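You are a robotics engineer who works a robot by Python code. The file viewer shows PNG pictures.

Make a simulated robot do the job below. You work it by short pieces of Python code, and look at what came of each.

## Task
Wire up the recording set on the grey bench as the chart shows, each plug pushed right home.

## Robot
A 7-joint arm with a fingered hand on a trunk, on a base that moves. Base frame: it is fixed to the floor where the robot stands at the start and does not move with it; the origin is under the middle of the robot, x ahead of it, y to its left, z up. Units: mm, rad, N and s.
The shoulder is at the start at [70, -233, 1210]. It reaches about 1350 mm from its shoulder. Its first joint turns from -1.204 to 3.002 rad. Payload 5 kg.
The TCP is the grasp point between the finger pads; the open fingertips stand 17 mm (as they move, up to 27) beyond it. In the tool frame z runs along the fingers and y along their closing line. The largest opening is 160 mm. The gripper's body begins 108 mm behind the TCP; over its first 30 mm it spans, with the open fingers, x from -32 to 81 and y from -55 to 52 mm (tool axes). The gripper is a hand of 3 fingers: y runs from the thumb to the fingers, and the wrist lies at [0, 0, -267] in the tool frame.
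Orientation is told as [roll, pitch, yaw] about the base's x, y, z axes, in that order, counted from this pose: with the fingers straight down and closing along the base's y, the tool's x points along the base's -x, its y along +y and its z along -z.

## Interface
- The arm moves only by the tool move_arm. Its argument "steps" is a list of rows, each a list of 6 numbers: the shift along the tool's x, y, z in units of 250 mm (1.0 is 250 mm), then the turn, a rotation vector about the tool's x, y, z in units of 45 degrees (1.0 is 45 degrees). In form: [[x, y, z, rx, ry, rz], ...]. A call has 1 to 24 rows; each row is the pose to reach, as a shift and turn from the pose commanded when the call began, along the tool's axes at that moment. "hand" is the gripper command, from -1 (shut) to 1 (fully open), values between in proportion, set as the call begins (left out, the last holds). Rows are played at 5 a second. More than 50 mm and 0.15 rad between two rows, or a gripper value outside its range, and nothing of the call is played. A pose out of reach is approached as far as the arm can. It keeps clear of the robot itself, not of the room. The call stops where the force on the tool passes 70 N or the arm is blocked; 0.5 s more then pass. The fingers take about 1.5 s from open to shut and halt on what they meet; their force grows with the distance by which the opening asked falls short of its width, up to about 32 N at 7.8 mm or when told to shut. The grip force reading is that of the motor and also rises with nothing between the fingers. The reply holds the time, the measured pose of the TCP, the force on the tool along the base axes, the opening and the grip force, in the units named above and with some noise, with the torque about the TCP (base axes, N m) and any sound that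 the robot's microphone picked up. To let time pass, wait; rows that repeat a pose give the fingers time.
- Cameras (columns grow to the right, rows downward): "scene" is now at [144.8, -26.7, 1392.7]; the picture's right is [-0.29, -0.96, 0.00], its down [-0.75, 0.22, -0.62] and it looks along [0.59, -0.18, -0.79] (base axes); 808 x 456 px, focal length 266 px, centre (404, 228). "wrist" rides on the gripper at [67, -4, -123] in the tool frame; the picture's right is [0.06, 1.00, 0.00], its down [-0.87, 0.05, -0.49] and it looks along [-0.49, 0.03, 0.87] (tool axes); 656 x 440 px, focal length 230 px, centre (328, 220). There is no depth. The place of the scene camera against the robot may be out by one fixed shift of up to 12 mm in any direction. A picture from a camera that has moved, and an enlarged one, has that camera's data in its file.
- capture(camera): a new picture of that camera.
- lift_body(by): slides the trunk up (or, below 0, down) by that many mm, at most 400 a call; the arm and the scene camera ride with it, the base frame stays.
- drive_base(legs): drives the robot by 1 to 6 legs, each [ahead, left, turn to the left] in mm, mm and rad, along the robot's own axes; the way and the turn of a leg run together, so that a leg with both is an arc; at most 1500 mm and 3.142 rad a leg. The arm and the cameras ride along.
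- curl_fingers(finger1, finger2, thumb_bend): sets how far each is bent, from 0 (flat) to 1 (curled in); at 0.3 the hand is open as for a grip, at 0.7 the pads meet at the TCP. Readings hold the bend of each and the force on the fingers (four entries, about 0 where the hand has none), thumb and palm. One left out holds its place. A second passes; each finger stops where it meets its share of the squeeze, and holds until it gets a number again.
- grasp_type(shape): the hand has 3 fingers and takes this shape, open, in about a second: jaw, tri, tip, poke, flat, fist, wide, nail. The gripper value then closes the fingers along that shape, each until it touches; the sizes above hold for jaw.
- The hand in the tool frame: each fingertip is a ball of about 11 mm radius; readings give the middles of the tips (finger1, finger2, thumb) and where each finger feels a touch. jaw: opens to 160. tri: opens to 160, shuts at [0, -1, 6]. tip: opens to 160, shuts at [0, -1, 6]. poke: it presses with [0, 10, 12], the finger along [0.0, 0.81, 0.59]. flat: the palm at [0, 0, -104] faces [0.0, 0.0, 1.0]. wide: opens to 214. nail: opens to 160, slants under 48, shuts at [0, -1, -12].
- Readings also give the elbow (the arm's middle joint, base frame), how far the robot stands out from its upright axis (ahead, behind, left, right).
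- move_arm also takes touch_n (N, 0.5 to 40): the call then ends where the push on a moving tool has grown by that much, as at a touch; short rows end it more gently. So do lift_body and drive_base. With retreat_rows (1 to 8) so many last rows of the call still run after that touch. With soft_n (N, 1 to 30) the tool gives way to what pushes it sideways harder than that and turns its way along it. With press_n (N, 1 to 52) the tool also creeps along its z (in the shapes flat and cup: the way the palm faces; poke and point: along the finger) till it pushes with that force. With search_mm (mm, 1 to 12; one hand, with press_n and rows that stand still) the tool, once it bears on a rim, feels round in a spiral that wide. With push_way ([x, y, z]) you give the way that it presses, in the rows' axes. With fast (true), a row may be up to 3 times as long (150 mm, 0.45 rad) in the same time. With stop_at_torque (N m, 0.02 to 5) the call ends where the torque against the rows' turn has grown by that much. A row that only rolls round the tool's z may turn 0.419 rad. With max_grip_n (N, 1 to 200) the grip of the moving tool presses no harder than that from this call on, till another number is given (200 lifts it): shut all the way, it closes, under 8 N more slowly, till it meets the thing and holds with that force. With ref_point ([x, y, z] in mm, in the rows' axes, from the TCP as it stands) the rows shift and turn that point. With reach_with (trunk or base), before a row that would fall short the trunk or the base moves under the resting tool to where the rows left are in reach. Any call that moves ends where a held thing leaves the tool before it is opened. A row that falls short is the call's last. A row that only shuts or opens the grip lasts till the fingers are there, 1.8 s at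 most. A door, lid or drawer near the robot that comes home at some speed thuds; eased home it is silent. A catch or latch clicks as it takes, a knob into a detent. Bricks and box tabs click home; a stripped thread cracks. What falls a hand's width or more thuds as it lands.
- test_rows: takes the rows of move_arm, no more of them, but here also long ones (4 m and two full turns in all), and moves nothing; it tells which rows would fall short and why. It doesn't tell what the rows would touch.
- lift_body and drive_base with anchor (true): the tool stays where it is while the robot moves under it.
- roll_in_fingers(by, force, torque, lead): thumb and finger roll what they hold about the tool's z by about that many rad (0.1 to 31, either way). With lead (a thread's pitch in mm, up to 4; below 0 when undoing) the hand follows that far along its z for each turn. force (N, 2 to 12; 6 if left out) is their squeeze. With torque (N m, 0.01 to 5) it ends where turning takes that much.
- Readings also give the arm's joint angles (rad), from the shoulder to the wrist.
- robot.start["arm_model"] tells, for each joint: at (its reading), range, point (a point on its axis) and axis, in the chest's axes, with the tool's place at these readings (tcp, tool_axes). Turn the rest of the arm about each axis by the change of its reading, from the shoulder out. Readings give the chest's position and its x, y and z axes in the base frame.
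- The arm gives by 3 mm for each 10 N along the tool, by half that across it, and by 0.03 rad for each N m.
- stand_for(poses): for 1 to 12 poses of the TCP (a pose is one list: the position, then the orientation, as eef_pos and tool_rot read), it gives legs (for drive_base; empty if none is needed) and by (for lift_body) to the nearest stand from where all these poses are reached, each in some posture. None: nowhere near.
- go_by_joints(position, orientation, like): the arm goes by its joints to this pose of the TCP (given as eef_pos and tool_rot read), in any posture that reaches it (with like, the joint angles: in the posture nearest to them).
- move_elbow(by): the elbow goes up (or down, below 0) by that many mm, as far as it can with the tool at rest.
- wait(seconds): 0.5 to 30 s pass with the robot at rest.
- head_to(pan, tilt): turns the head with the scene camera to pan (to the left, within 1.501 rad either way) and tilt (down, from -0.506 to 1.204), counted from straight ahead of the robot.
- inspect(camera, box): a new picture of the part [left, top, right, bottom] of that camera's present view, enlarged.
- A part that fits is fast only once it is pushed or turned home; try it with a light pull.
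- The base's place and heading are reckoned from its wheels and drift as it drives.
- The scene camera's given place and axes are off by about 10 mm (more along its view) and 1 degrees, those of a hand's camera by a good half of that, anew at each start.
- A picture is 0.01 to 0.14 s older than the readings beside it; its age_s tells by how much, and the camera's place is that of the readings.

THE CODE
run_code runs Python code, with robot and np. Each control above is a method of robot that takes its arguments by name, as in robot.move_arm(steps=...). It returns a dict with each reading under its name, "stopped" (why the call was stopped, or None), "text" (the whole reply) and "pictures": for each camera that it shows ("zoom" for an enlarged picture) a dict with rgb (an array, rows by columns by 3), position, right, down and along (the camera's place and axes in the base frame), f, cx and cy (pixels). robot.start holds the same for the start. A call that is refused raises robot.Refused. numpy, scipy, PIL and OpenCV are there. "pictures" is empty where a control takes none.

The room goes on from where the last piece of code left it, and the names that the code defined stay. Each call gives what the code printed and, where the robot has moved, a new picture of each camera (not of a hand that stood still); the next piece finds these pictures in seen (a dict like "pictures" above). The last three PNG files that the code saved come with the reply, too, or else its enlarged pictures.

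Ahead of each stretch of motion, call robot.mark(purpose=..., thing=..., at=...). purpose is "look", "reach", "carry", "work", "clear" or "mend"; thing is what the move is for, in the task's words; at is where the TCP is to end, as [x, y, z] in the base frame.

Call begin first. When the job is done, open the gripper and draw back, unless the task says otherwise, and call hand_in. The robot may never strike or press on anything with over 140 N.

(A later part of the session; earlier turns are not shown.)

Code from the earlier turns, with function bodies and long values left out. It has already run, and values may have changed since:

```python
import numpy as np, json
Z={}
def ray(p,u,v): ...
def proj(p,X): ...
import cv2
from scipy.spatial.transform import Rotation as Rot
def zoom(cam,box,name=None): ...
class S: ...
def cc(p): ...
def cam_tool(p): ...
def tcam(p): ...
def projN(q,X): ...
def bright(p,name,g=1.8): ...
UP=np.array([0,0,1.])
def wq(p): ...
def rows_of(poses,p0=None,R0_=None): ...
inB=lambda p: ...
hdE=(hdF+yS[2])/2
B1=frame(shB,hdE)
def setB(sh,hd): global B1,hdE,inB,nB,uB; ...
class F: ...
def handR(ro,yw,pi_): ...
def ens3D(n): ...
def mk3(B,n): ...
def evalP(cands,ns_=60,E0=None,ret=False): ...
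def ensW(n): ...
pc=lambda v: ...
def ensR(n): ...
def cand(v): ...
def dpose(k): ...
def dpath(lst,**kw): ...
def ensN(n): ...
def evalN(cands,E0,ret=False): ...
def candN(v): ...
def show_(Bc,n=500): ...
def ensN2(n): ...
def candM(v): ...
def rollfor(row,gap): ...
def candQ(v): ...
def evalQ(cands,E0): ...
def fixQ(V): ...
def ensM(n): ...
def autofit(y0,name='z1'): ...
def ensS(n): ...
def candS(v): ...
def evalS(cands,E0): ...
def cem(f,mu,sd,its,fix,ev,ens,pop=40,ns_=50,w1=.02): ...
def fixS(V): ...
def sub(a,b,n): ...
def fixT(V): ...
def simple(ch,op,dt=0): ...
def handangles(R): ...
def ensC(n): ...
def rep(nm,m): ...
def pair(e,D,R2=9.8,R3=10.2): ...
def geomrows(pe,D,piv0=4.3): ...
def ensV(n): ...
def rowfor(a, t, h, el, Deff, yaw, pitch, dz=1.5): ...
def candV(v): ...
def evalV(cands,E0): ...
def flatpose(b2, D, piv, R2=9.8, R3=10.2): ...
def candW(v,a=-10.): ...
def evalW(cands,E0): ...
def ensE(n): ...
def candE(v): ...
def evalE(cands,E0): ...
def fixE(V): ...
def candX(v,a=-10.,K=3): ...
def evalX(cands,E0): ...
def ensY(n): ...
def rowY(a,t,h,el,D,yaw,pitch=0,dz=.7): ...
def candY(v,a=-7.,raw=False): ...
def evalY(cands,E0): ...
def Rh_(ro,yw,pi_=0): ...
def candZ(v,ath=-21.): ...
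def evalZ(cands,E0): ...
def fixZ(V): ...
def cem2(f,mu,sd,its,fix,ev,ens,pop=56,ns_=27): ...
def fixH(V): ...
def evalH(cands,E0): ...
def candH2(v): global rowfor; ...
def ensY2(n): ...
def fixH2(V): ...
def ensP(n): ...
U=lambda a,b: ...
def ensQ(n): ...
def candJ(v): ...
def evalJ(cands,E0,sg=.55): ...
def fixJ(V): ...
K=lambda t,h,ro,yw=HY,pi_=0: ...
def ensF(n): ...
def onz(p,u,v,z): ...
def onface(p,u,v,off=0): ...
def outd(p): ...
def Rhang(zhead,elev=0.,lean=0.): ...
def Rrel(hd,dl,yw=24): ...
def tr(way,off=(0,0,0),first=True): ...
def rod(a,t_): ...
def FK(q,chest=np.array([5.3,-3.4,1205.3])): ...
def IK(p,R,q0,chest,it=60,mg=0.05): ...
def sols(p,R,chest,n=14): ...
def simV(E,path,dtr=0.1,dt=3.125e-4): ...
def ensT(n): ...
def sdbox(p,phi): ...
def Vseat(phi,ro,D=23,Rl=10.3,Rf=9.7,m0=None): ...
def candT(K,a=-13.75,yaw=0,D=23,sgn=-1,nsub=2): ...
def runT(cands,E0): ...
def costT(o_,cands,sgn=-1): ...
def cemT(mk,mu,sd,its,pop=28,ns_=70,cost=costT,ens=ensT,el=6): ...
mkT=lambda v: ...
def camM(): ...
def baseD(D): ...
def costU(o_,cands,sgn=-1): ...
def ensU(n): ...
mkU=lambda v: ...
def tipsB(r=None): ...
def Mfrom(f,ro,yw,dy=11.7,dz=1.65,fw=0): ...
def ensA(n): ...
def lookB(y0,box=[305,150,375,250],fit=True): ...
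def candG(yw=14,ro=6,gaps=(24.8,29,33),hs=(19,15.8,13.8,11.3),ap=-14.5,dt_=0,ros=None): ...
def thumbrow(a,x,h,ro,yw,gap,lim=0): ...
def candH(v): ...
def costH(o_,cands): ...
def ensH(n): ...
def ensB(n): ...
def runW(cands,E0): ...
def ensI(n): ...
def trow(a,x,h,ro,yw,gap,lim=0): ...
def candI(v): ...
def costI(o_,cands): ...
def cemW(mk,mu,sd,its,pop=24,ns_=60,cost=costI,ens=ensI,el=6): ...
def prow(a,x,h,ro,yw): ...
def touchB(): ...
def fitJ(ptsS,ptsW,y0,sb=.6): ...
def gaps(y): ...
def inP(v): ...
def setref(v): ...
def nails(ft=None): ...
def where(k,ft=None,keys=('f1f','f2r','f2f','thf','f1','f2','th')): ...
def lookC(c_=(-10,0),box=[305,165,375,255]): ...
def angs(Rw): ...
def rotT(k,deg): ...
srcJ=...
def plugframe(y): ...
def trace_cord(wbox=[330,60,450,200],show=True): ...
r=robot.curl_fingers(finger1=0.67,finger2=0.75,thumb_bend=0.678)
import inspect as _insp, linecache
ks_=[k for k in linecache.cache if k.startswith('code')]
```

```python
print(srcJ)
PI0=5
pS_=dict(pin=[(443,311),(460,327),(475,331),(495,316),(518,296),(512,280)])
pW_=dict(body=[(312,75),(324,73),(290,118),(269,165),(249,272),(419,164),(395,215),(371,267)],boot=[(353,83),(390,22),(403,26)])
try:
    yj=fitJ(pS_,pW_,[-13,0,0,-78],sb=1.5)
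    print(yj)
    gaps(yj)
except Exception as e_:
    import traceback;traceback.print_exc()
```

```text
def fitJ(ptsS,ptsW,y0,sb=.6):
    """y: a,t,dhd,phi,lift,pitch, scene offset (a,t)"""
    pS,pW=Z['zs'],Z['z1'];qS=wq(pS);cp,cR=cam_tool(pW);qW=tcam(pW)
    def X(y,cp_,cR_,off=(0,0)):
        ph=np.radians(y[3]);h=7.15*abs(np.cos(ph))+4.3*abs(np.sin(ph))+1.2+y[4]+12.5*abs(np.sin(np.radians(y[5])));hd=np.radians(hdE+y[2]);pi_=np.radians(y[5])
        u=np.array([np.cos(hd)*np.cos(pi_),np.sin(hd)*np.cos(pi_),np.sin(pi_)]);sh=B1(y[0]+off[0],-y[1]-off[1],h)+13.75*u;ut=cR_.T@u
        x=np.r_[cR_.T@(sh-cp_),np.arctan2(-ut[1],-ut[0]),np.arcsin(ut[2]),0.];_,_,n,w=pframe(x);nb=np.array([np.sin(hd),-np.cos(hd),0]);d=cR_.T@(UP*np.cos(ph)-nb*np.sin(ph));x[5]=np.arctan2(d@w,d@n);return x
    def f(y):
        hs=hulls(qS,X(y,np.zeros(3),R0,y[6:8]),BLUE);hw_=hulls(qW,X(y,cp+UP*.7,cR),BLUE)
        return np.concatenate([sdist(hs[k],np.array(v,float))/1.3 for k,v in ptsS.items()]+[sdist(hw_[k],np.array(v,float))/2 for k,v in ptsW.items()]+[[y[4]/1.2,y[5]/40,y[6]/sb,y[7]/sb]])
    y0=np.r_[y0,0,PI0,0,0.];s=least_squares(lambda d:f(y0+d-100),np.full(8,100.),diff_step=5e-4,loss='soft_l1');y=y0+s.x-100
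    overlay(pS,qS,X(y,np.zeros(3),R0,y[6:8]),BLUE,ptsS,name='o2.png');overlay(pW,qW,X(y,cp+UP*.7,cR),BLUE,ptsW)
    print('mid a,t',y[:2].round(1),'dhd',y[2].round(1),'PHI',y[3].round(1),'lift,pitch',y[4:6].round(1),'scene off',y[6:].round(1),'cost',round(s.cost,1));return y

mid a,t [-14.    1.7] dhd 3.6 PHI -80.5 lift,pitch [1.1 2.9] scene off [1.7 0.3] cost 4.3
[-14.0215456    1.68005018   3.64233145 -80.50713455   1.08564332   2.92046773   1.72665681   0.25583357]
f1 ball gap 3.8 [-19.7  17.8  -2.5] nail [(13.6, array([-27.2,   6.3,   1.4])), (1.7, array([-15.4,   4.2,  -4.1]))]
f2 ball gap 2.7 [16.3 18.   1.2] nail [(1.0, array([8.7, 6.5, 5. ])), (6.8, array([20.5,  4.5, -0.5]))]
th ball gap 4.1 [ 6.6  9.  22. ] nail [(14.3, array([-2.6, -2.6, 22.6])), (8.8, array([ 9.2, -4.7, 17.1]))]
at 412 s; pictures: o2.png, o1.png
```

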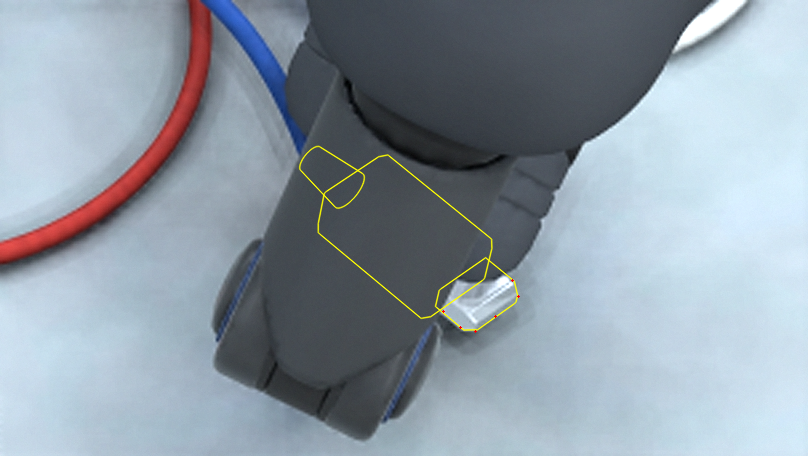

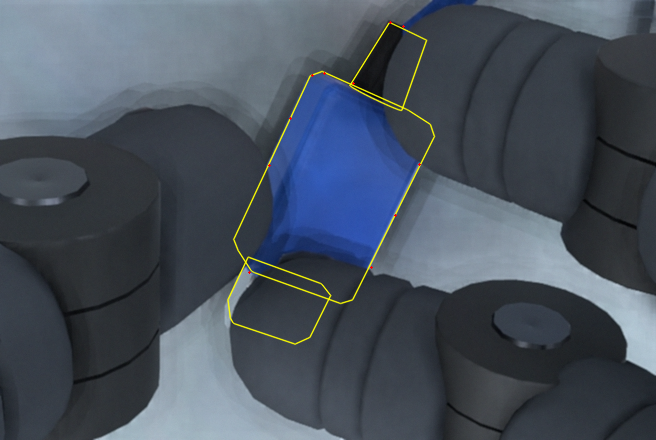

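```python
hd_old=hdE
setB(B1(-0.3,-1.75,0),hdE+3.6);print(hdE)
N0=nails()
cur=setref(N0['f2r']);print('cur',cur.round(1));print(where(cur,keys=('f1r','f1f','f2r','f2f','thr','thf','f1','f2','th')))
def ptsH(k,ft=None):
    Rh=handR(*np.radians(np.array(k[3:6],float)[:,None]))[:,:,0]@np.diag([-1,1,-1]);N_=nails(ft);return {n_:np.array(k[:3])+Rh@(v-F.ref) for n_,v in N_.items()}
def sdP(p,dl,lift=0):
    """signed distance to the plug's body tilted by dl (far edge up) about its near lower edge"""
    c,s=np.cos(np.radians(dl)),np.sin(np.radians(dl));q=np.atleast_2d(p)-[0,7.15,1.2+lift]
    l=np.c_[q[:,0]+13.75,q[:,1]*c-q[:,2]*s+7.15,q[:,1]*s+q[:,2]*c-4.3];d=abs(l)-[12.55,7.15,4.3]
    return np.linalg.norm(np.maximum(d,0),axis=1)+np.minimum(d.max(1),0)-1.2
def gapsH(k,dl,ft=None,rb=10.3,dh=0):
    P_={n_:v+[0,0,dh] for n_,v in ptsH(k,ft).items()};seg=lambda a,b:a+(b-a)*np.linspace(0,1,14)[:,None]
    return dict(f2n=sdP(seg(P_['f2r'],P_['f2f']),dl).min(),f1n=sdP(seg(P_['f1r'],P_['f1f']),dl).min(),thn=sdP(seg(P_['thr'],P_['thf']),dl).min(),f1=sdP(P_['f1'],dl)[0]-rb,f2=sdP(P_['f2'],dl)[0]-rb,th=sdP(P_['th'],dl)[0]-rb)
def tilt(k,ft=None,**kw):
    for dl in np.arange(0,60,.5):
        g_=gapsH(k,dl,ft,**kw)
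        if min(g_.values())<=0: break
    P_=ptsH(k,ft)
    return 'dl %.1f '%dl+' '.join('%s %.1f'%kv for kv in g_.items())+' | low %.1f'%min(P_[n_][2] for n_ in ('f1r','f1f','f2r','f2f','thr','thf'))
print(tilt(cur),'|',tilt(cur,dh=-2))
for k in [(-9,-1,14,-10,10,12.5),(-9,-1,13,-10,10,12.5),(-9,-1,13,-5,10,12.5),(-9,-1,13,-14,10,12.5),(-9,-1,12,-14,10,6),(-9,-1,11.2,-17,10,0),(-9,0,13,-10,10,12.5),(-9,1,13,-10,10,12.5),(-9,1,13,-5,10,12.5)]:
    print(k,tilt(k));print('    ',where(k))
```

```text
205.97713402347046
cur [-4.5 -5.1 16.2  5.1 22.2 12.4]
f1r[-41.6   1.6  13.9] f1f[-29.7   6.7  11.5] f2r[-4.5 -5.1 16.2] f2f[ 7.4 -0.  13.8] thr[-15.9 -23.9   9.6] thf[ -3.2 -18.5   7.1] f1[-34.2   6.2  24.6] f2[ 1.7  2.6 27.1] th[ -7.8 -19.5  21.1]
dl 22.0 f2n -0.0 f1n 2.3 thn 11.2 f1 3.5 f2 2.5 th 6.4 | low 7.1 | dl 12.5 f2n -0.1 f1n 2.2 thn 10.6 f1 2.9 f2 2.6 th 4.4 | low 7.1
(-9, -1, 14, -10, 10, 12.5) dl 8.0 f2n -0.1 f1n 6.8 thn 8.7 f1 4.3 f2 1.4 th 1.1 | low 5.6
     f1f[-31.3  14.2   5.6] f2r[-9. -1. 14.] f2f[ 3.7  0.7 10.8] thf[-10.8 -16.3   8.7] f1[-35.5  18.   18.2] f2[-1.1  7.9 22.8] th[-15.1 -12.6  22.4]
(-9, -1, 13, -10, 10, 12.5) dl 0.5 f2n -0.0 f1n 7.4 thn 8.0 f1 4.5 f2 0.5 th 1.2 | low 4.6
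     f1f[-31.3  14.2   4.6] f2r[-9. -1. 13.] f2f[3.7 0.7 9.8] thf[-10.8 -16.3   7.7] f1[-35.5  18.   17.2] f2[-1.1  7.9 21.8] th[-15.1 -12.6  21.4]
(-9, -1, 13, -5, 10, 12.5) dl 1.5 f2n -0.1 f1n 7.8 thn 7.5 f1 4.9 f2 1.2 th 0.5 | low 6.0
     f1f[-31.3  14.9   6. ] f2r[-9. -1. 13.] f2f[ 3.7  1.  10. ] thf[-10.8 -15.7   6.4] f1[-35.5  17.6  18.8] f2[-1.1  7.1 22.5] th[-15.1 -13.2  20.3]
(-9, -1, 13, -14, 10, 12.5) dl 0.0 f2n -0.0 f1n 6.9 thn 8.2 f1 4.1 f2 -0.1 th 1.8 | low 3.6
     f1f[-31.3  13.6   3.6] f2r[-9. -1. 13.] f2f[3.7 0.5 9.7] thf[-10.8 -16.6   8.8] f1[-35.5  18.3  15.9] f2[-1.1  8.4 21.1] th[-15.1 -12.   22.2]
(-9, -1, 12, -14, 10, 6) dl 0.0 f2n -0.2 f1n 6.2 thn 8.2 f1 3.0 f2 -0.1 th 0.1 | low 0.5
     f1f[-30.5  13.2   0.5] f2r[-9. -1. 12.] f2f[ 3.9  0.9 10.1] thf[ -9.9 -16.5   7.3] f1[-36.1  17.5  12.3] f2[-2.3  8.5 21.1] th[-15.8 -12.3  20.2]
(-9, -1, 11.2, -17, 10, 0) dl 0.0 f2n -0.2 f1n 6.0 thn 8.4 f1 2.5 f2 -0.6 th -0.9 | low -2.9
     f1f[-29.6  12.2  -2.9] f2r[-9.  -1.  11.2] f2f[ 4.   1.2 10.5] thf[ -9.  -16.7   7. ] f1[-36.5  16.7   8.2] f2[-3.5  9.  20.6] th[-16.2 -12.2  19.1]
(-9, 0, 13, -10, 10, 12.5) dl 0.5 f2n -0.0 f1n 8.2 thn 7.0 f1 5.2 f2 0.6 th 0.8 | low 4.6
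     f1f[-31.3  15.2   4.6] f2r[-9.  0. 13.] f2f[3.7 1.7 9.8] thf[-10.8 -15.3   7.7] f1[-35.5  19.   17.2] f2[-1.1  8.9 21.8] th[-15.1 -11.6  21.4]
(-9, 1, 13, -10, 10, 12.5) dl 0.5 f2n -0.0 f1n 9.1 thn 6.0 f1 5.9 f2 0.8 th 0.5 | low 4.6
     f1f[-31.3  16.2   4.6] f2r[-9.  1. 13.] f2f[3.7 2.7 9.8] thf[-10.8 -14.3   7.7] f1[-35.5  20.   17.2] f2[-1.1  9.9 21.8] th[-15.1 -10.6  21.4]
(-9, 1, 13, -5, 10, 12.5) dl 0.0 f2n 0.1 f1n 9.7 thn 5.4 f1 6.4 f2 1.4 th -0.2 | low 6.0
     f1f[-31.3  16.9   6. ] f2r[-9.  1. 13.] f2f[ 3.7  3.  10. ] thf[-10.8 -13.7   6.4] f1[-35.5  19.6  18.8] f2[-1.1  9.1 22.5] th[-15.1 -11.2  20.3]
at 412 s; pictures: none, as the robot has not moved
```

```python
k1=(-9,0.3,14.2,-10,10,12.4)
L=sub(cur,k1,6)
for k in L: print(np.round(k,1),tilt(k))
print(robot.test_rows(steps=rows_of([dpose(k) for k in L]))['text'][:300])
robot.mark(purpose='reach',thing=S.thing,at=[float(v) for v in dpose(L[-1])[0]])
r=dpath(L);print(r['joint angles'])
lookC((-10,0),[305,168,369,260])
```

```text
[-5.2 -4.2 15.8  2.5 20.1 12.4] dl 19.5 f2n -0.1 f1n 2.6 thn 10.6 f1 4.0 f2 2.8 th 5.0 | low 7.3
[-6.  -3.3 15.5  0.  18.1 12.4] dl 18.5 f2n -0.1 f1n 2.9 thn 10.1 f1 4.1 f2 2.6 th 3.9 | low 7.6
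[-6.7 -2.4 15.2 -2.5 16.1 12.4] dl 17.0 f2n -0.1 f1n 3.4 thn 9.5 f1 4.1 f2 2.4 th 2.8 | low 7.9
[-7.5 -1.5 14.9 -5.  14.1 12.4] dl 15.5 f2n -0.1 f1n 4.6 thn 9.0 f1 4.0 f2 2.2 th 1.8 | low 8.0
[-8.2 -0.6 14.5 -7.5 12.  12.4] dl 13.5 f2n -0.0 f1n 6.0 thn 8.4 f1 4.3 f2 2.0 th 0.9 | low 6.9
[ -9.    0.3  14.2 -10.   10.   12.4] dl 11.0 f2n -0.1 f1n 7.6 thn 7.7 f1 5.0 f2 1.7 th 0.3 | low 5.8
every row is in reach
fingertips at the last pose, as now bent (base frame): [[543.0, -219.0, 779.0], [508.0, -224.0, 783.0], [511.0, -201.0, 783.0]]
None [0.1, 0.1, 0.1, 0.1, 0.0, 0.0] None tips [[15.1, 15.9, 6.9], [-15.5, -0.7, -2.7], [0.5, -18.0, 4.9]] w 22.9 F [0.3, -0.2, -0.5] meas-cmd [-0.3  1.9 -0.9]
[1.834, 1.04, -2.11, 2.414, -0.965, -0.161, -2.484]
ref [-9.1  0.3 14.7] cmd [-9.   0.3 14.2] [-10.2  10.1  12.1]
{'f1r': [-44.0, 13.7, 9.3], 'f1f': [-31.3, 15.4, 6.1], 'f2r': [-9.1, 0.3, 14.7], 'f2f': [3.7, 2.1, 11.6], 'thr': [-24.2, -16.8, 12.7], 'thf': [-10.7, -14.9, 9.4], 'f1': [-35.6, 19.3, 18.7], 'f2': [-1.3, 9.2, 23.5], 'th': [-15.2, -11.2, 23.0]}
at 413 s; pictures: scene, wrist, z1.png, zs.png
```

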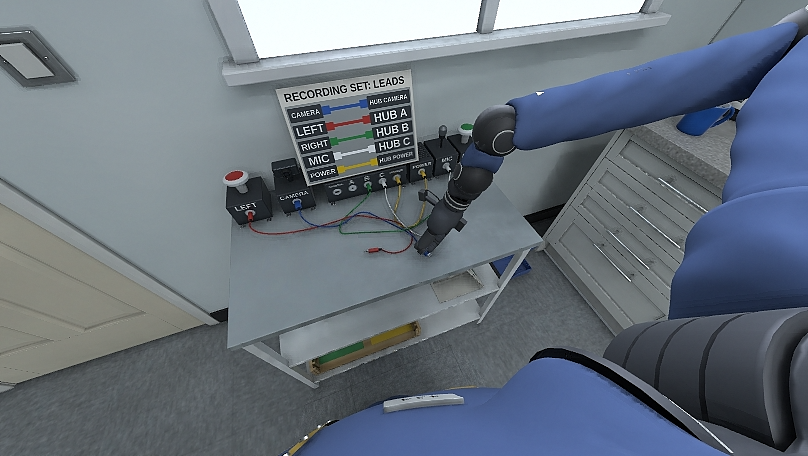

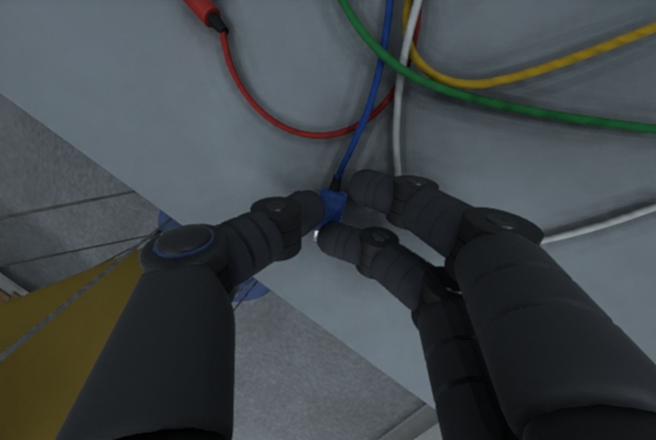

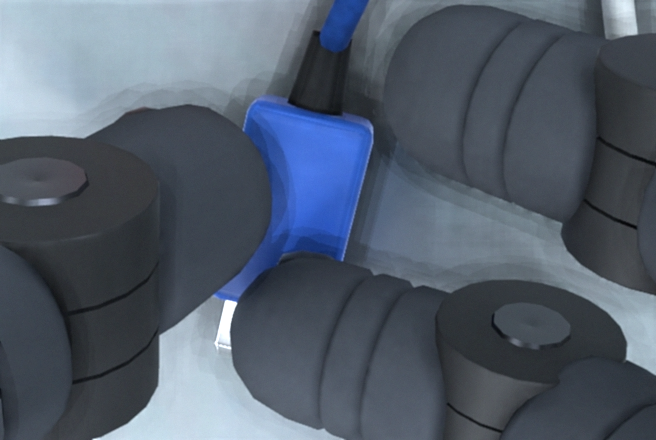

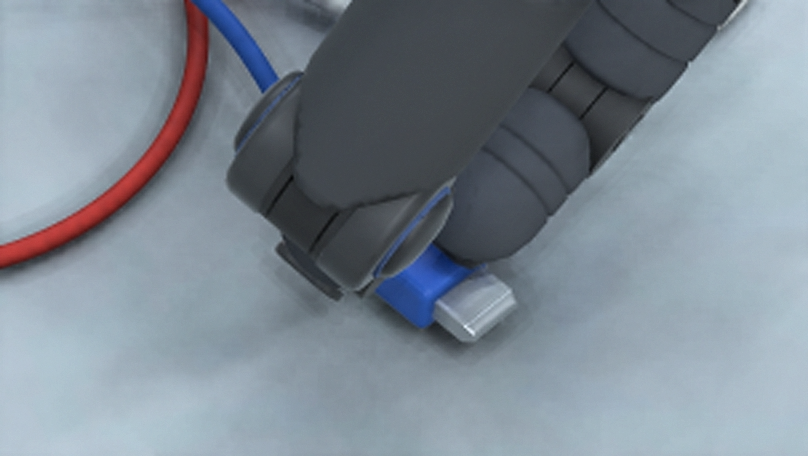

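```python
PI0=2
pS_=dict(pin=[(433,316),(450,329),(468,342),(492,326),(517,305),(511,290),(502,280)],body=[(378,294),(398,311),(420,327),(428,326)])
pW_=dict(body=[(245,120),(250,104),(260,97),(368,121),(374,133),(361,195),(346,258),(215,296)],pin=[(222,305),(214,343),(225,349)],boot=[(291,95),(314,32),(351,42),(342,108)])
yj=fitJ(pS_,pW_,[-13.75,0,0,-85],sb=1.5);gaps(yj)
```

```text
mid a,t [-13.5   1.1] dhd 0.2 PHI -84.7 lift,pitch [0.4 2.1] scene off [1.6 0. ] cost 7.9
f1 ball gap 5.1 [-21.6  14.2 -17. ] nail [(16.9, array([-30.2,   4.4, -11.1])), (6.6, array([-17.6,   1. , -13.1]))]
f2 ball gap 1.0 [12.9 16.8 -6.5] nail [(1.5, array([ 4.2,  7. , -0.6])), (3.1, array([16.8,  3.6, -2.6]))]
th ball gap 1.0 [-1.2 14.9 13.8] nail [(8.0, array([-10.6,   3.9,  16.4])), (6.0, array([ 1.9,  0.5, 14.4]))]
at 413 s; pictures: o2.png, o1.png
```

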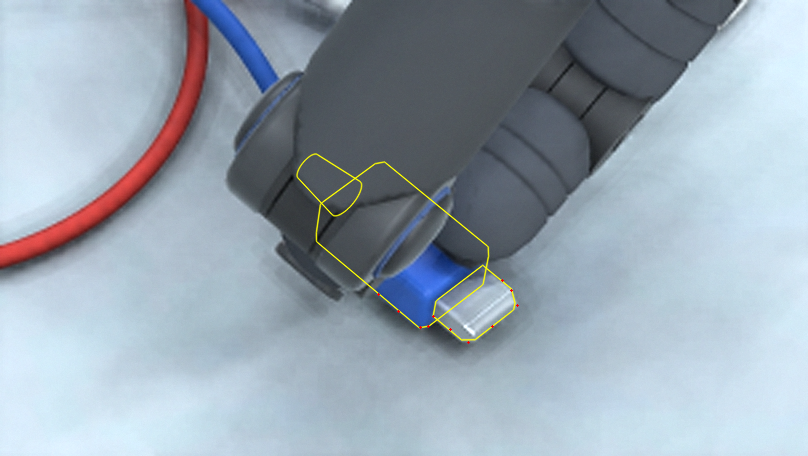

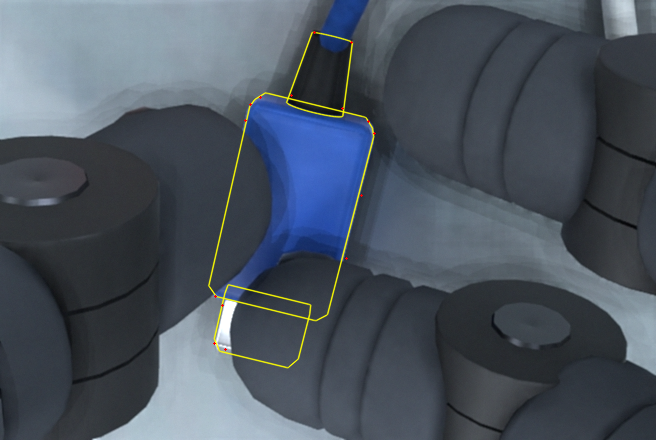

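```python
cur=setref(S.last['fingertips'][2]);print(cur.round(1))
L=[(-15.2,-10.6,22.5,-7.5,10,12),(-15.2,-10.1,21.8,-5,10,12),(-15.6,-10.3,20.9,-1,10,8),(-16.2,-10.8,20.5,2,10,4),(-16.8,-11.1,20.2,4,10,0)]
for k in L: print(np.round(k,1),tilt(np.array(k)-[0,.7,0,0,0,0]))
robot.mark(purpose='reach',thing=S.thing,at=[float(v) for v in dpose(L[-1])[0]])
r=dpath(L);print(r['joint angles'])
lookC((-10,0),[305,168,369,260])
```

```text
[-15.2 -11.2  23.  -10.   10.   12.4]
[-15.2 -10.6  22.5  -7.5  10.   12. ] dl 16.0 f2n -0.1 f1n 7.4 thn 7.3 f1 5.4 f2 2.3 th 0.0 | low 6.9
[-15.2 -10.1  21.8  -5.   10.   12. ] dl 6.5 f2n 1.2 f1n 9.4 thn 5.5 f1 6.8 f2 3.0 th -0.0 | low 7.4
[-15.6 -10.3  20.9  -1.   10.    8. ] dl 1.5 f2n 2.8 f1n 10.6 thn 4.1 f1 7.5 f2 4.6 th -0.0 | low 7.2
[-16.2 -10.8  20.5   2.   10.    4. ] dl 0.5 f2n 4.5 f1n 10.9 thn 3.6 f1 7.7 f2 6.4 th -0.0 | low 7.1
[-16.8 -11.1  20.2   4.   10.    0. ] dl 0.0 f2n 5.8 f1n 11.1 thn 3.3 f1 7.7 f2 7.9 th -0.1 | low 7.1
None [0.0, 0.1, 0.1, 0.0, 0.1, 0.1] None tips [[15.1, 15.9, 6.9], [-15.5, -0.7, -2.7], [0.1, -16.9, 4.4]] w 22.1 F [0.2, 0.9, -1.5] meas-cmd [-0.8  0.6 -0.5]
[1.904, 0.709, -2.145, 2.386, -1.213, -0.106, -2.176]
ref [-16.3 -11.6  21.5] cmd [-16.8 -11.1  20.2] [ 4.  10.2 -0.2]
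{'f1r': [-42.7, 16.7, 9.4], 'f1f': [-29.7, 19.0, 9.6], 'f2r': [-9.0, 1.7, 18.1], 'f2f': [4.0, 4.0, 18.3], 'thr': [-22.6, -12.8, 8.9], 'thf': [-8.8, -10.3, 9.2], 'f1': [-36.6, 19.2, 21.6], 'f2': [-3.6, 7.7, 30.5], 'th': [-16.1, -10.5, 22.1]}
at 415 s; pictures: scene, wrist, z1.png, zs.png
```

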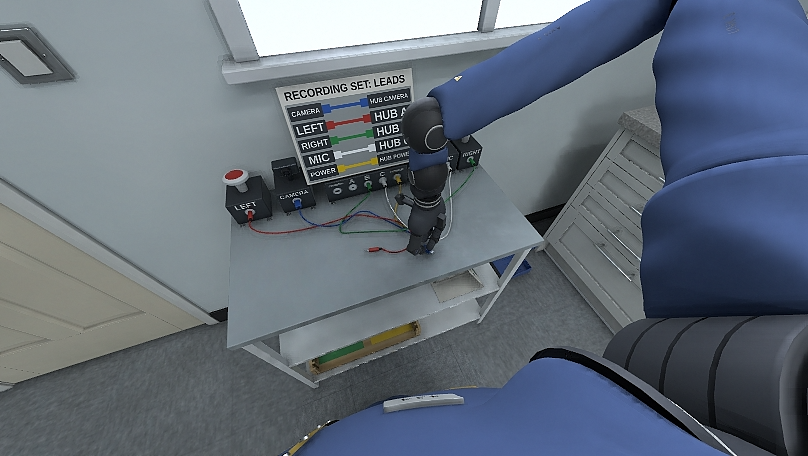

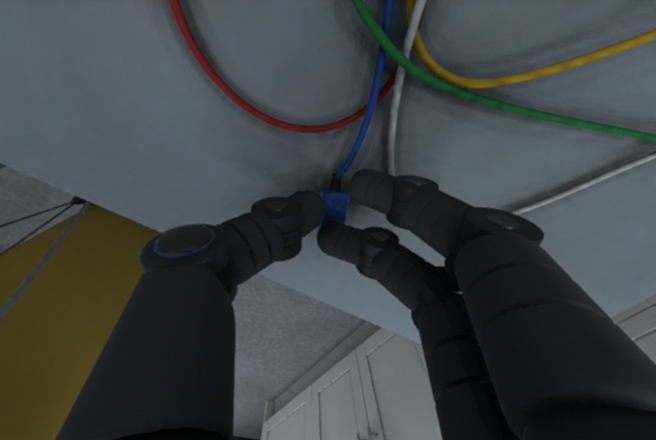

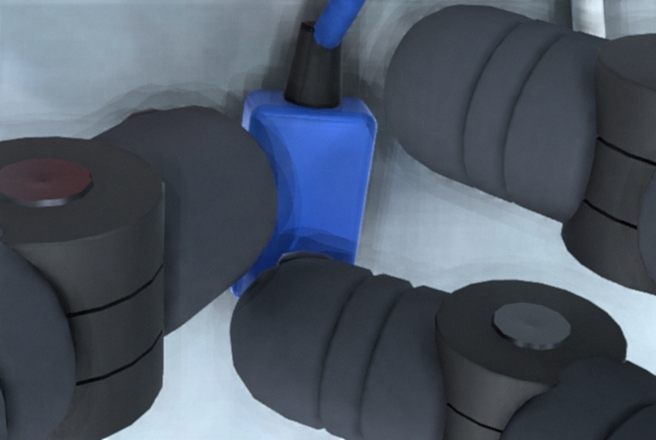

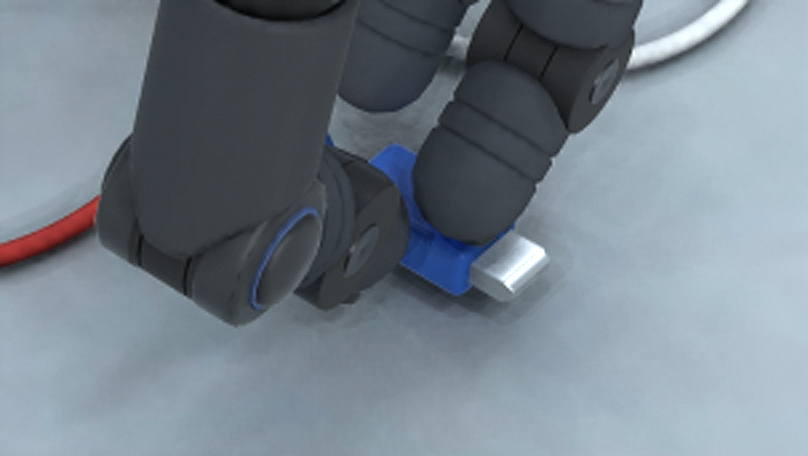

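```python
PI0=10
pS_=dict(pin=[(471,282),(490,294),(504,302),(514,298),(532,279),(549,259),(545,250),(530,240),(515,231)],body=[(403,265),(425,280),(450,294),(463,294),(370,160),(392,145),(404,146),(416,154)])
pW_=dict(body=[(243,115),(247,98),(256,90),(358,98),(370,106),(377,122),(368,192),(358,264),(231,288),(238,296)],boot=[(284,90),(300,22),(340,50),(341,98)])
yj=fitJ(pS_,pW_,[-13.75,1,3,-80],sb=1.5);gaps(yj)
Rp_,c_=plugframe(yj);print('nose',(c_+Rp_@[13.75,0,0]).round(1),'tail',(c_+Rp_@[-13.75,0,0]).round(1))
```

```text
mid a,t [-13.4   5.4] dhd 6.8 PHI -82.3 lift,pitch [1.1 8.5] scene off [1.9 1.4] cost 10.6
f1 ball gap 4.8 [-19.4  17.3 -14.3] nail [(14.7, array([-27.4,   5.5, -12.8])), (5.7, array([-14.3,   3.9, -13.8]))]
f2 ball gap 3.6 [13.  19.4  1.5] nail [(2.1, array([5. , 7.6, 3. ])), (4.6, array([18.1,  6. ,  2. ]))]
th ball gap 0.5 [-2.6 11.1 17.1] nail [(6.6, array([-10.9,  -0.9,  15. ])), (5.6, array([ 2.2, -2.6, 14. ]))]
nose [ 0.1  7.  11.4] tail [-26.9   3.8   7.3]
at 415 s; pictures: o2.png, o1.png
```

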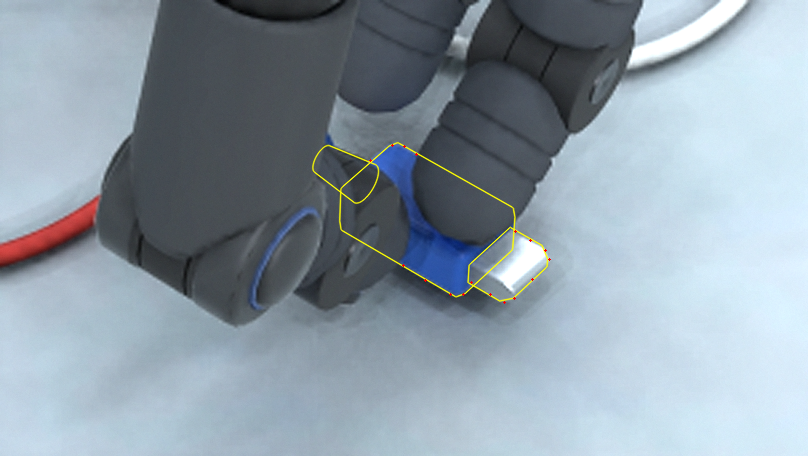

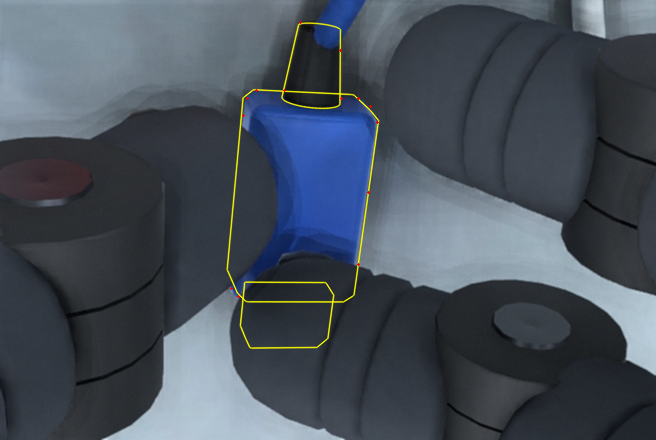

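```python
setB(B1(0.3,-6.3,0),hdE+6.8)
cur=setref(nails()['f2r']);print('cur',cur.round(1));print(where(cur))
km=(cur[0],cur[1]+.8,15.6,-9,8,9)
k1=(-9.5,1.6,14.9,-12,10,12)
L=sub(cur,km,6)+sub(km,k1,5)
for k in L[1::2]+[L[-1]]: print(np.round(k,1),tilt(k))
print(where(k1))
print(robot.test_rows(steps=rows_of([dpose(k) for k in L]))['text'][:60])
robot.mark(purpose='reach',thing=S.thing,at=[float(v) for v in dpose(L[-1])[0]])
r=dpath(L);print(r['joint angles'])
lookC((-10,0),[305,168,369,260])
```

```text
cur [-10.1  -3.6  18.2   3.9   3.2  -0.5]
f1f[-28.5  16.    9.8] f2r[-10.1  -3.6  18.2] f2f[ 3.1 -2.9 18.3] thf[-11.3 -15.6   9.2] f1[-35.3  17.1  21.7] f2[-3.9  1.6 30.5] th[-18.6 -14.9  22.1]
[-10.1  -3.3  17.3  -0.4   4.8   2.7] dl 44.5 f2n 2.4 f1n 2.7 thn 11.9 f1 3.9 f2 -0.0 th 4.6 | low 8.4
[-10.1  -3.1  16.5  -4.7   6.4   5.8] dl 22.0 f2n -0.1 f1n 4.7 thn 9.5 f1 4.2 f2 2.8 th 2.5 | low 7.2
[-10.1  -2.8  15.6  -9.    8.    9. ] dl 16.5 f2n -0.1 f1n 5.5 thn 9.8 f1 3.9 f2 2.4 th 2.0 | low 6.2
[ -9.9  -1.   15.3 -10.2   8.8  10.2] dl 16.5 f2n -0.0 f1n 6.5 thn 8.3 f1 4.5 f2 2.4 th 0.9 | low 6.1
[ -9.6   0.7  15.  -11.4   9.6  11.4] dl 16.5 f2n 0.0 f1n 7.6 thn 6.8 f1 5.3 f2 2.3 th -0.0 | low 5.9
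[ -9.5   1.6  14.9 -12.   10.   12. ] dl 13.5 f2n 0.4 f1n 8.4 thn 5.8 f1 5.9 f2 2.4 th -0.0 | low 5.8
f1f[-31.7  16.5   5.8] f2r[-9.5  1.6 14.9] f2f[ 3.2  3.2 11.7] thf[-10.9 -12.6  10.2] f1[-36.   20.7  18.2] f2[-1.7 10.8 23.5] th[-15.4  -8.5  23.8]
every row is in reach
fingertips at the last pose, as now be
None [0.1, 3.4, 0.0, 0.0, 0.0, 0.1] [None, [-20.8, -6.3, 10.1], None] tips [[15.1, 15.9, 6.9], [-15.0, -1.1, -2.0], [0.3, -18.3, 5.2]] w 22.7 F [-0.8, 0.0, 3.8] meas-cmd [ 0.1  0.3 -0.1]
[1.843, 1.059, -2.124, 2.37, -0.946, -0.072, -2.644]
ref [-9.4  1.4 14.4] cmd [-9.5  1.6 14.9] [-11.9  10.   11.8]
{'f1r': [-44.3, 14.6, 8.4], 'f1f': [-31.6, 16.2, 5.3], 'f2r': [-9.9, 0.7, 13.9], 'f2f': [2.8, 2.3, 10.8], 'thr': [-24.4, -16.1, 12.5], 'thf': [-10.9, -14.4, 9.3], 'f1': [-35.9, 20.4, 17.7], 'f2': [-2.2, 9.9, 22.5], 'th': [-15.4, -10.3, 22.8]}
  touch f2 [1.9 2.8 9.8]
at 418 s; pictures: scene, wrist, z1.png, zs.png
```

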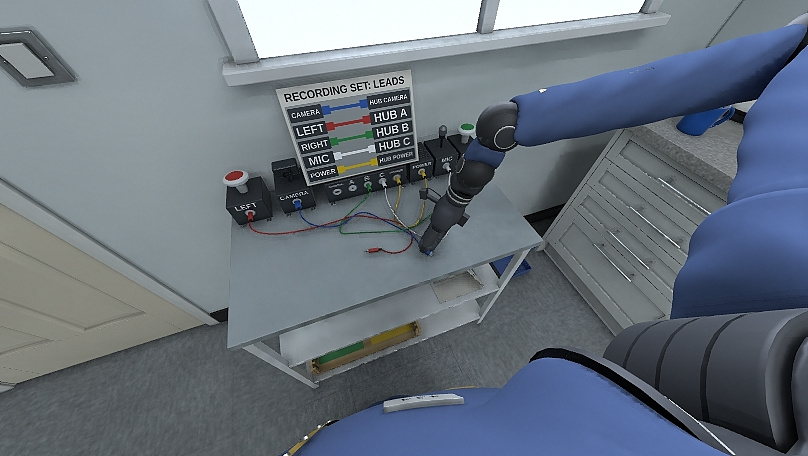

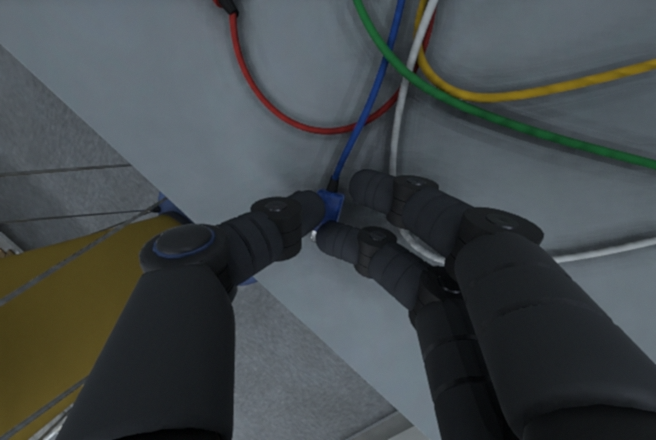

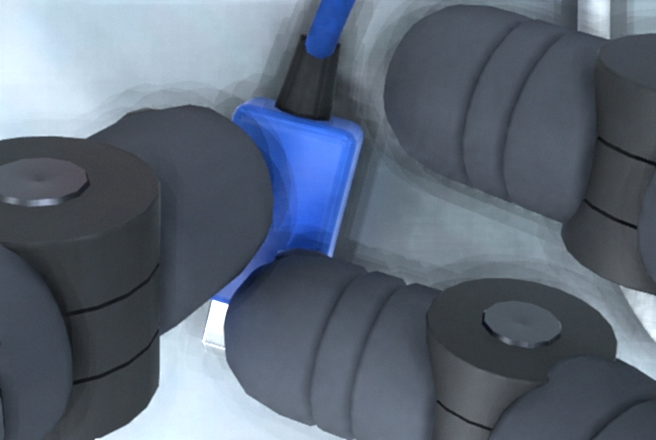

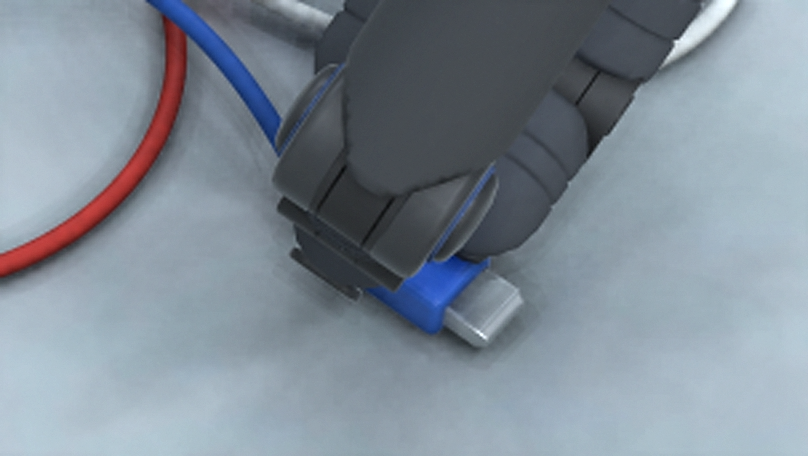

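```python
PI0=0
pS_=dict(pin=[(443,323),(460,337),(478,348),(486,345),(505,325),(524,303),(519,288),(505,278),(492,270)],body=[(370,291),(400,313),(428,334),(440,331),(489,261)])
pW_=dict(body=[(232,118),(238,105),(252,99),(356,123),(363,136),(348,197),(333,258),(213,298)],pin=[(211,305),(203,343),(222,350)],boot=[(277,100),(305,35),(340,46),(330,115)])
yj=fitJ(pS_,pW_,[-13.75,0,0,-90],sb=1.5);gaps(yj)
Rp_,c_=plugframe(yj);print('nose',(c_+Rp_@[13.75,0,0]).round(1),'tail',(c_+Rp_@[-13.75,0,0]).round(1))
```

```text
mid a,t [-13.    0.4] dhd -0.4 PHI -94.0 lift,pitch [ 0.3 -1.5] scene off [2.2 0.4] cost 7.1
f1 ball gap 6.4 [-23.4   9.  -20.6] nail [(18.4, array([-31.3,   0. , -12.8])), (8.1, array([-18.5,  -2.9, -14.3]))]
f2 ball gap 0.2 [ 10.3  15.5 -10.7] nail [(0.9, array([ 2.4,  6.4, -2.9])), (1.4, array([15.2,  3.6, -4.5]))]
th ball gap 1.2 [-2.8 16.8  9.5] nail [(6.1, array([-11.5,   5.9,  14.3])), (4.4, array([ 1.3,  3. , 12.8]))]
nose [0.8 0.3 6.3] tail [-26.7   0.5   7. ]
at 418 s; pictures: o2.png, o1.png
```

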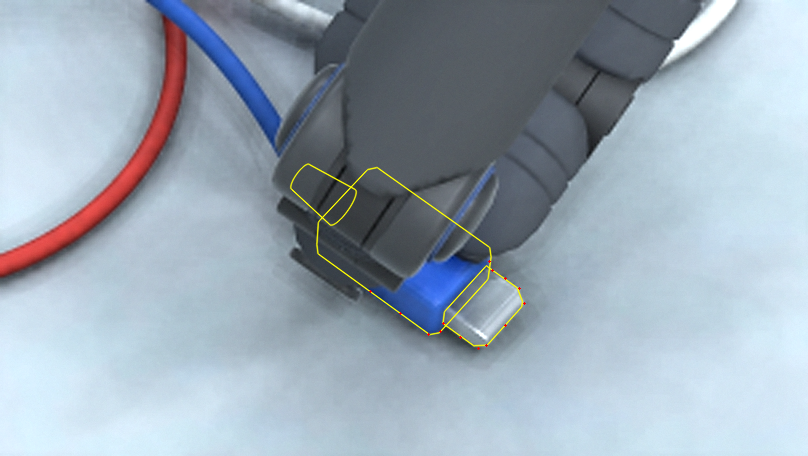

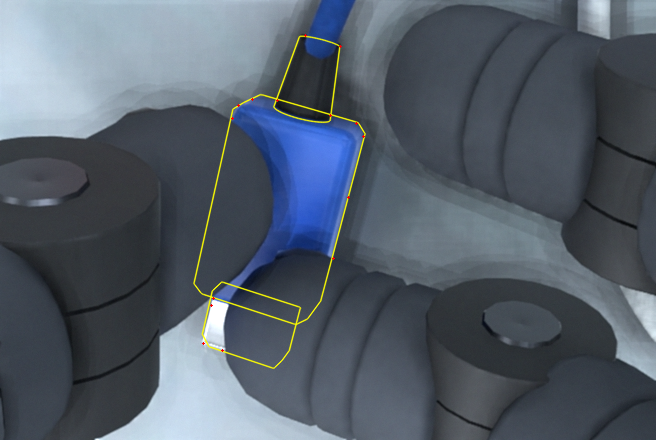

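```python
setB(B1(1.0,-0.3,0),hdE-0.4)
cur=setref(F.ref);print('cur',cur.round(1))
L=[tuple(cur+np.r_[d_,0,0,0]) for d_ in ([.3,.1,.9],[1,.7,1.4],[1.8,1.5,1.4],[2.5,2.3,1.3],[3,2.9,1.2])]
print(where(L[-1]))
robot.mark(purpose='reach',thing=S.thing,at=[float(v) for v in dpose(L[-1])[0]])
r=dpath(L)
lookC((-10,0),[305,168,369,260])
```

```text
cur [-10.4   1.   14.4 -12.   10.4  11.9]
f1f[-29.7  18.6   6.5] f2r[-7.9  3.2 15.1] f2f[ 4.8  4.9 12. ] thf[ -8.8 -11.9  10.5] f1[-34.1  22.8  18.9] f2[-0.2 12.5 23.7] th[-13.3  -7.8  24. ]
None [0.1, 0.0, 0.0, 0.0, 0.2, 0.0] None tips [[15.1, 15.9, 6.9], [-14.2, -2.3, -1.6], [0.3, -18.3, 5.2]] w 23.1 F [-0.1, 0.3, -0.5] meas-cmd [ 0.4  0.4 -1. ]
ref [-8.9  4.3 13.7] cmd [-7.4  3.9 15.6] [-11.9  10.5  11.8]
{'f1r': [-43.9, 17.2, 7.8], 'f1f': [-31.2, 18.9, 4.6], 'f2r': [-10.0, 1.8, 13.4], 'f2f': [2.7, 3.6, 10.3], 'thr': [-23.7, -13.4, 11.9], 'thf': [-10.3, -11.5, 8.6], 'f1': [-35.6, 23.1, 17.0], 'f2': [-2.4, 11.5, 21.9], 'th': [-14.8, -7.4, 22.1]}
at 419 s; pictures: scene, wrist, z1.png, zs.png
```

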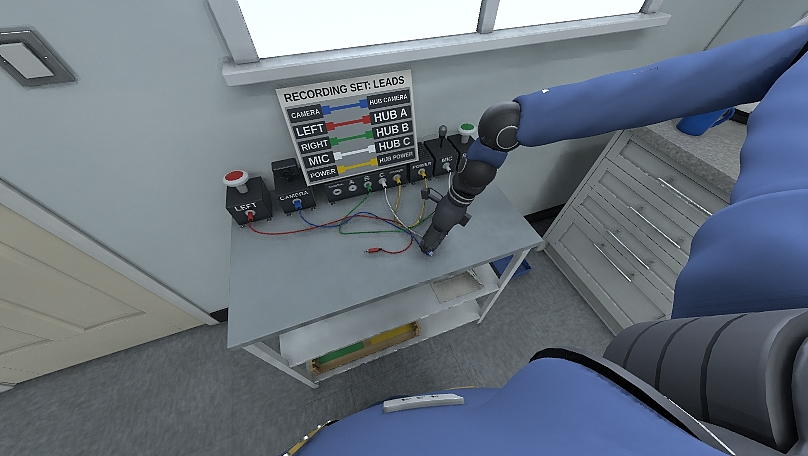

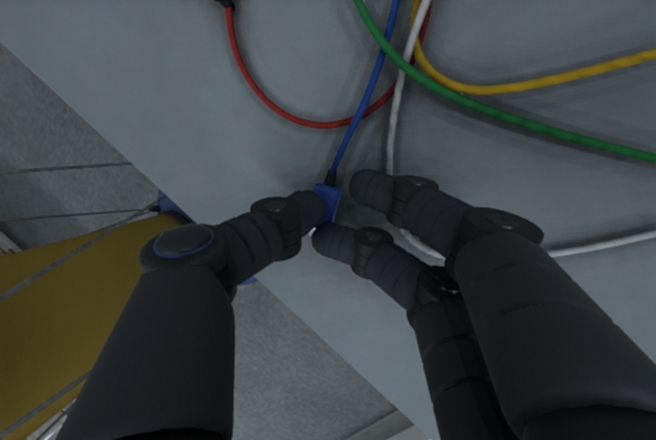

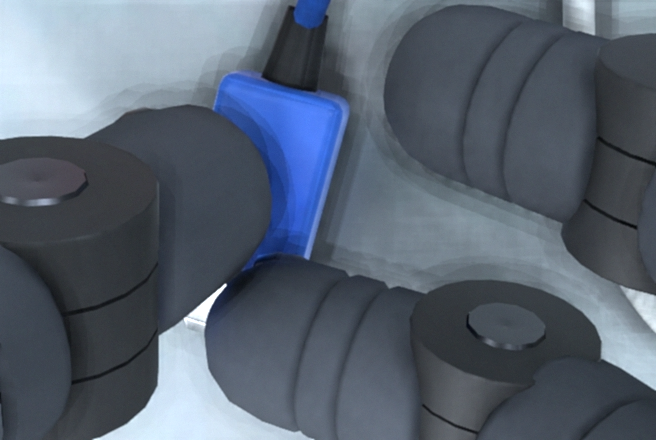

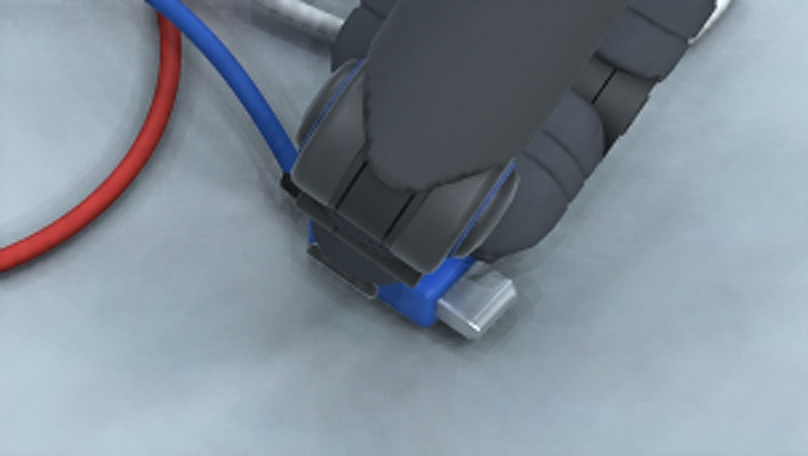

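```python
def avgcam(n=10):
    ps=[];Rs=[]
    for i in range(n):
        p=robot.capture(camera='wrist')['pictures']['wrist'];a_,b_=cam_tool(p);ps.append(a_);Rs.append(b_)
    ps=np.array(ps);Rm=Rot.from_matrix(np.array(Rs)).mean().as_matrix()
    return ps.mean(0),Rm,ps.std(0),np.degrees((Rot.from_matrix(np.array(Rs))*Rot.from_matrix(Rm).inv()).as_rotvec().std(0))
pa,Ra,sp_,sr_=avgcam()
print(pa.round(2),S.cp.round(2),'cmd',S.p.round(2),sp_.round(2),sr_.round(2))
PI0=0
pS_=dict(pin=[(437,314),(455,328),(472,339),(480,334),(500,314),(516,294),(511,279),(496,268),(482,260)],body=[(380,297),(400,312),(422,327),(433,323)])
pW_=dict(body=[(213,104),(220,81),(234,72),(342,96),(350,110),(332,184),(313,259)],pin=[(185,321),(203,329)],boot=[(263,72),(289,7),(327,17),(317,87)])
yj=fitJ(pS_,pW_,[-13.75,0,0,-90],sb=1.5);gaps(yj)
```

```text
[ 525.02 -224.75  782.35] [ 525.02 -224.75  782.35] cmd [ 523.98 -226.65  785.7 ] [0. 0. 0.] [0. 0. 0.]
mid a,t [-15.6   0.5] dhd -0.2 PHI -93.0 lift,pitch [0.4 2.1] scene off [3.2 0.1] cost 6.8
f1 ball gap 6.8 [-19.6   9.8 -23.1] nail [(16.4, array([-28.1,   1.2, -15.4])), (9.1, array([-15.5,  -2.5, -17. ]))]
f2 ball gap -0.7 [ 13.8  14.  -11.8] nail [(-0.1, array([ 5.3,  5.4, -4.1])), (4.1, array([17.9,  1.7, -5.7]))]
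th ball gap -0.1 [ 1.4 15.7  7.2] nail [(3.5, array([-8. ,  5.3, 11.8])), (1.8, array([ 4.6,  1.6, 10.2]))]
at 419 s; pictures: o2.png, o1.png
```

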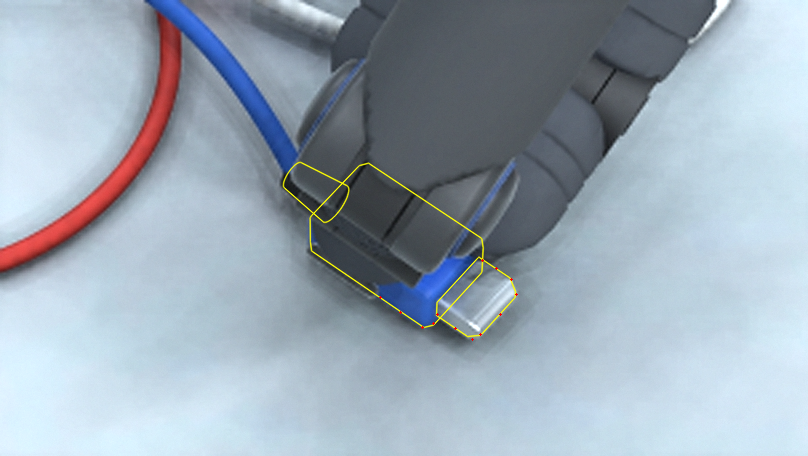

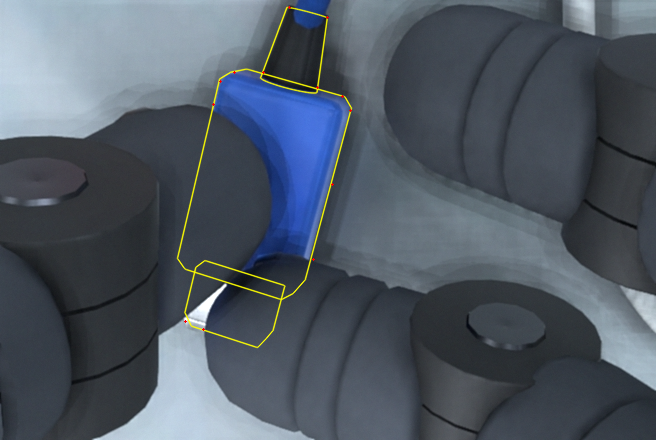

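```python
setB(B1(-1.8,-0.5,0),hdE-0.2)
cur=setref(S.last['fingertips'][2]);print('cur',cur.round(1))
k0=cur+[0,0,-.5,0,0,0];k1=cur+[-2.6,-1.7,-.8,0,0,0];k1[3:]=[-3,10.5,-2]
L=[tuple(k0)]*2+sub(k0,k1,12)+[tuple(k1)]
print(where(L[-1]))
robot.mark(purpose='reach',thing=S.thing,at=[float(v) for v in dpose(L[-1])[0]])
r=dpath(L,press_n=2.5)
lookC((-10,0),[305,168,369,260])
```

```text
cur [-12.9  -8.   22.1 -12.   10.6  11.9]
f1f[-29.   19.5   5.9] f2r[-9.4  1.2 15.9] f2f[ 3.6  3.6 16.2] thf[ -7.9 -11.    8.7] f1[-36.3  21.1  17.5] f2[-4.4  9.  27.6] th[-15.5  -9.7  21.3]
None [0.1, 0.1, 0.0, 0.0, 3.7, 0.0] [None, None, [-0.3, -15.1, 15.4]] tips [[15.1, 15.9, 6.9], [-15.1, -0.3, -1.1], [0.3, -18.3, 5.2]] w 22.7 F [-2.0, 0.8, 3.1] meas-cmd [0. 0. 0.]
ref [-14.6 -10.5  20.3] cmd [-15.5  -9.7  21.3] [-3.2 10.6 -2.2]
{'f1r': [-41.0, 16.2, 4.4], 'f1f': [-28.0, 18.6, 4.7], 'f2r': [-8.0, 3.1, 14.3], 'f2f': [4.9, 5.5, 14.7], 'thr': [-20.6, -14.4, 7.3], 'thf': [-6.9, -11.8, 7.7], 'f1': [-35.4, 20.3, 16.3], 'f2': [-3.0, 10.4, 26.0], 'th': [-14.6, -10.5, 20.3]}
  touch th [-14.2  -7.7   9.1]
at 423 s; pictures: scene, wrist, z1.png, zs.png
```

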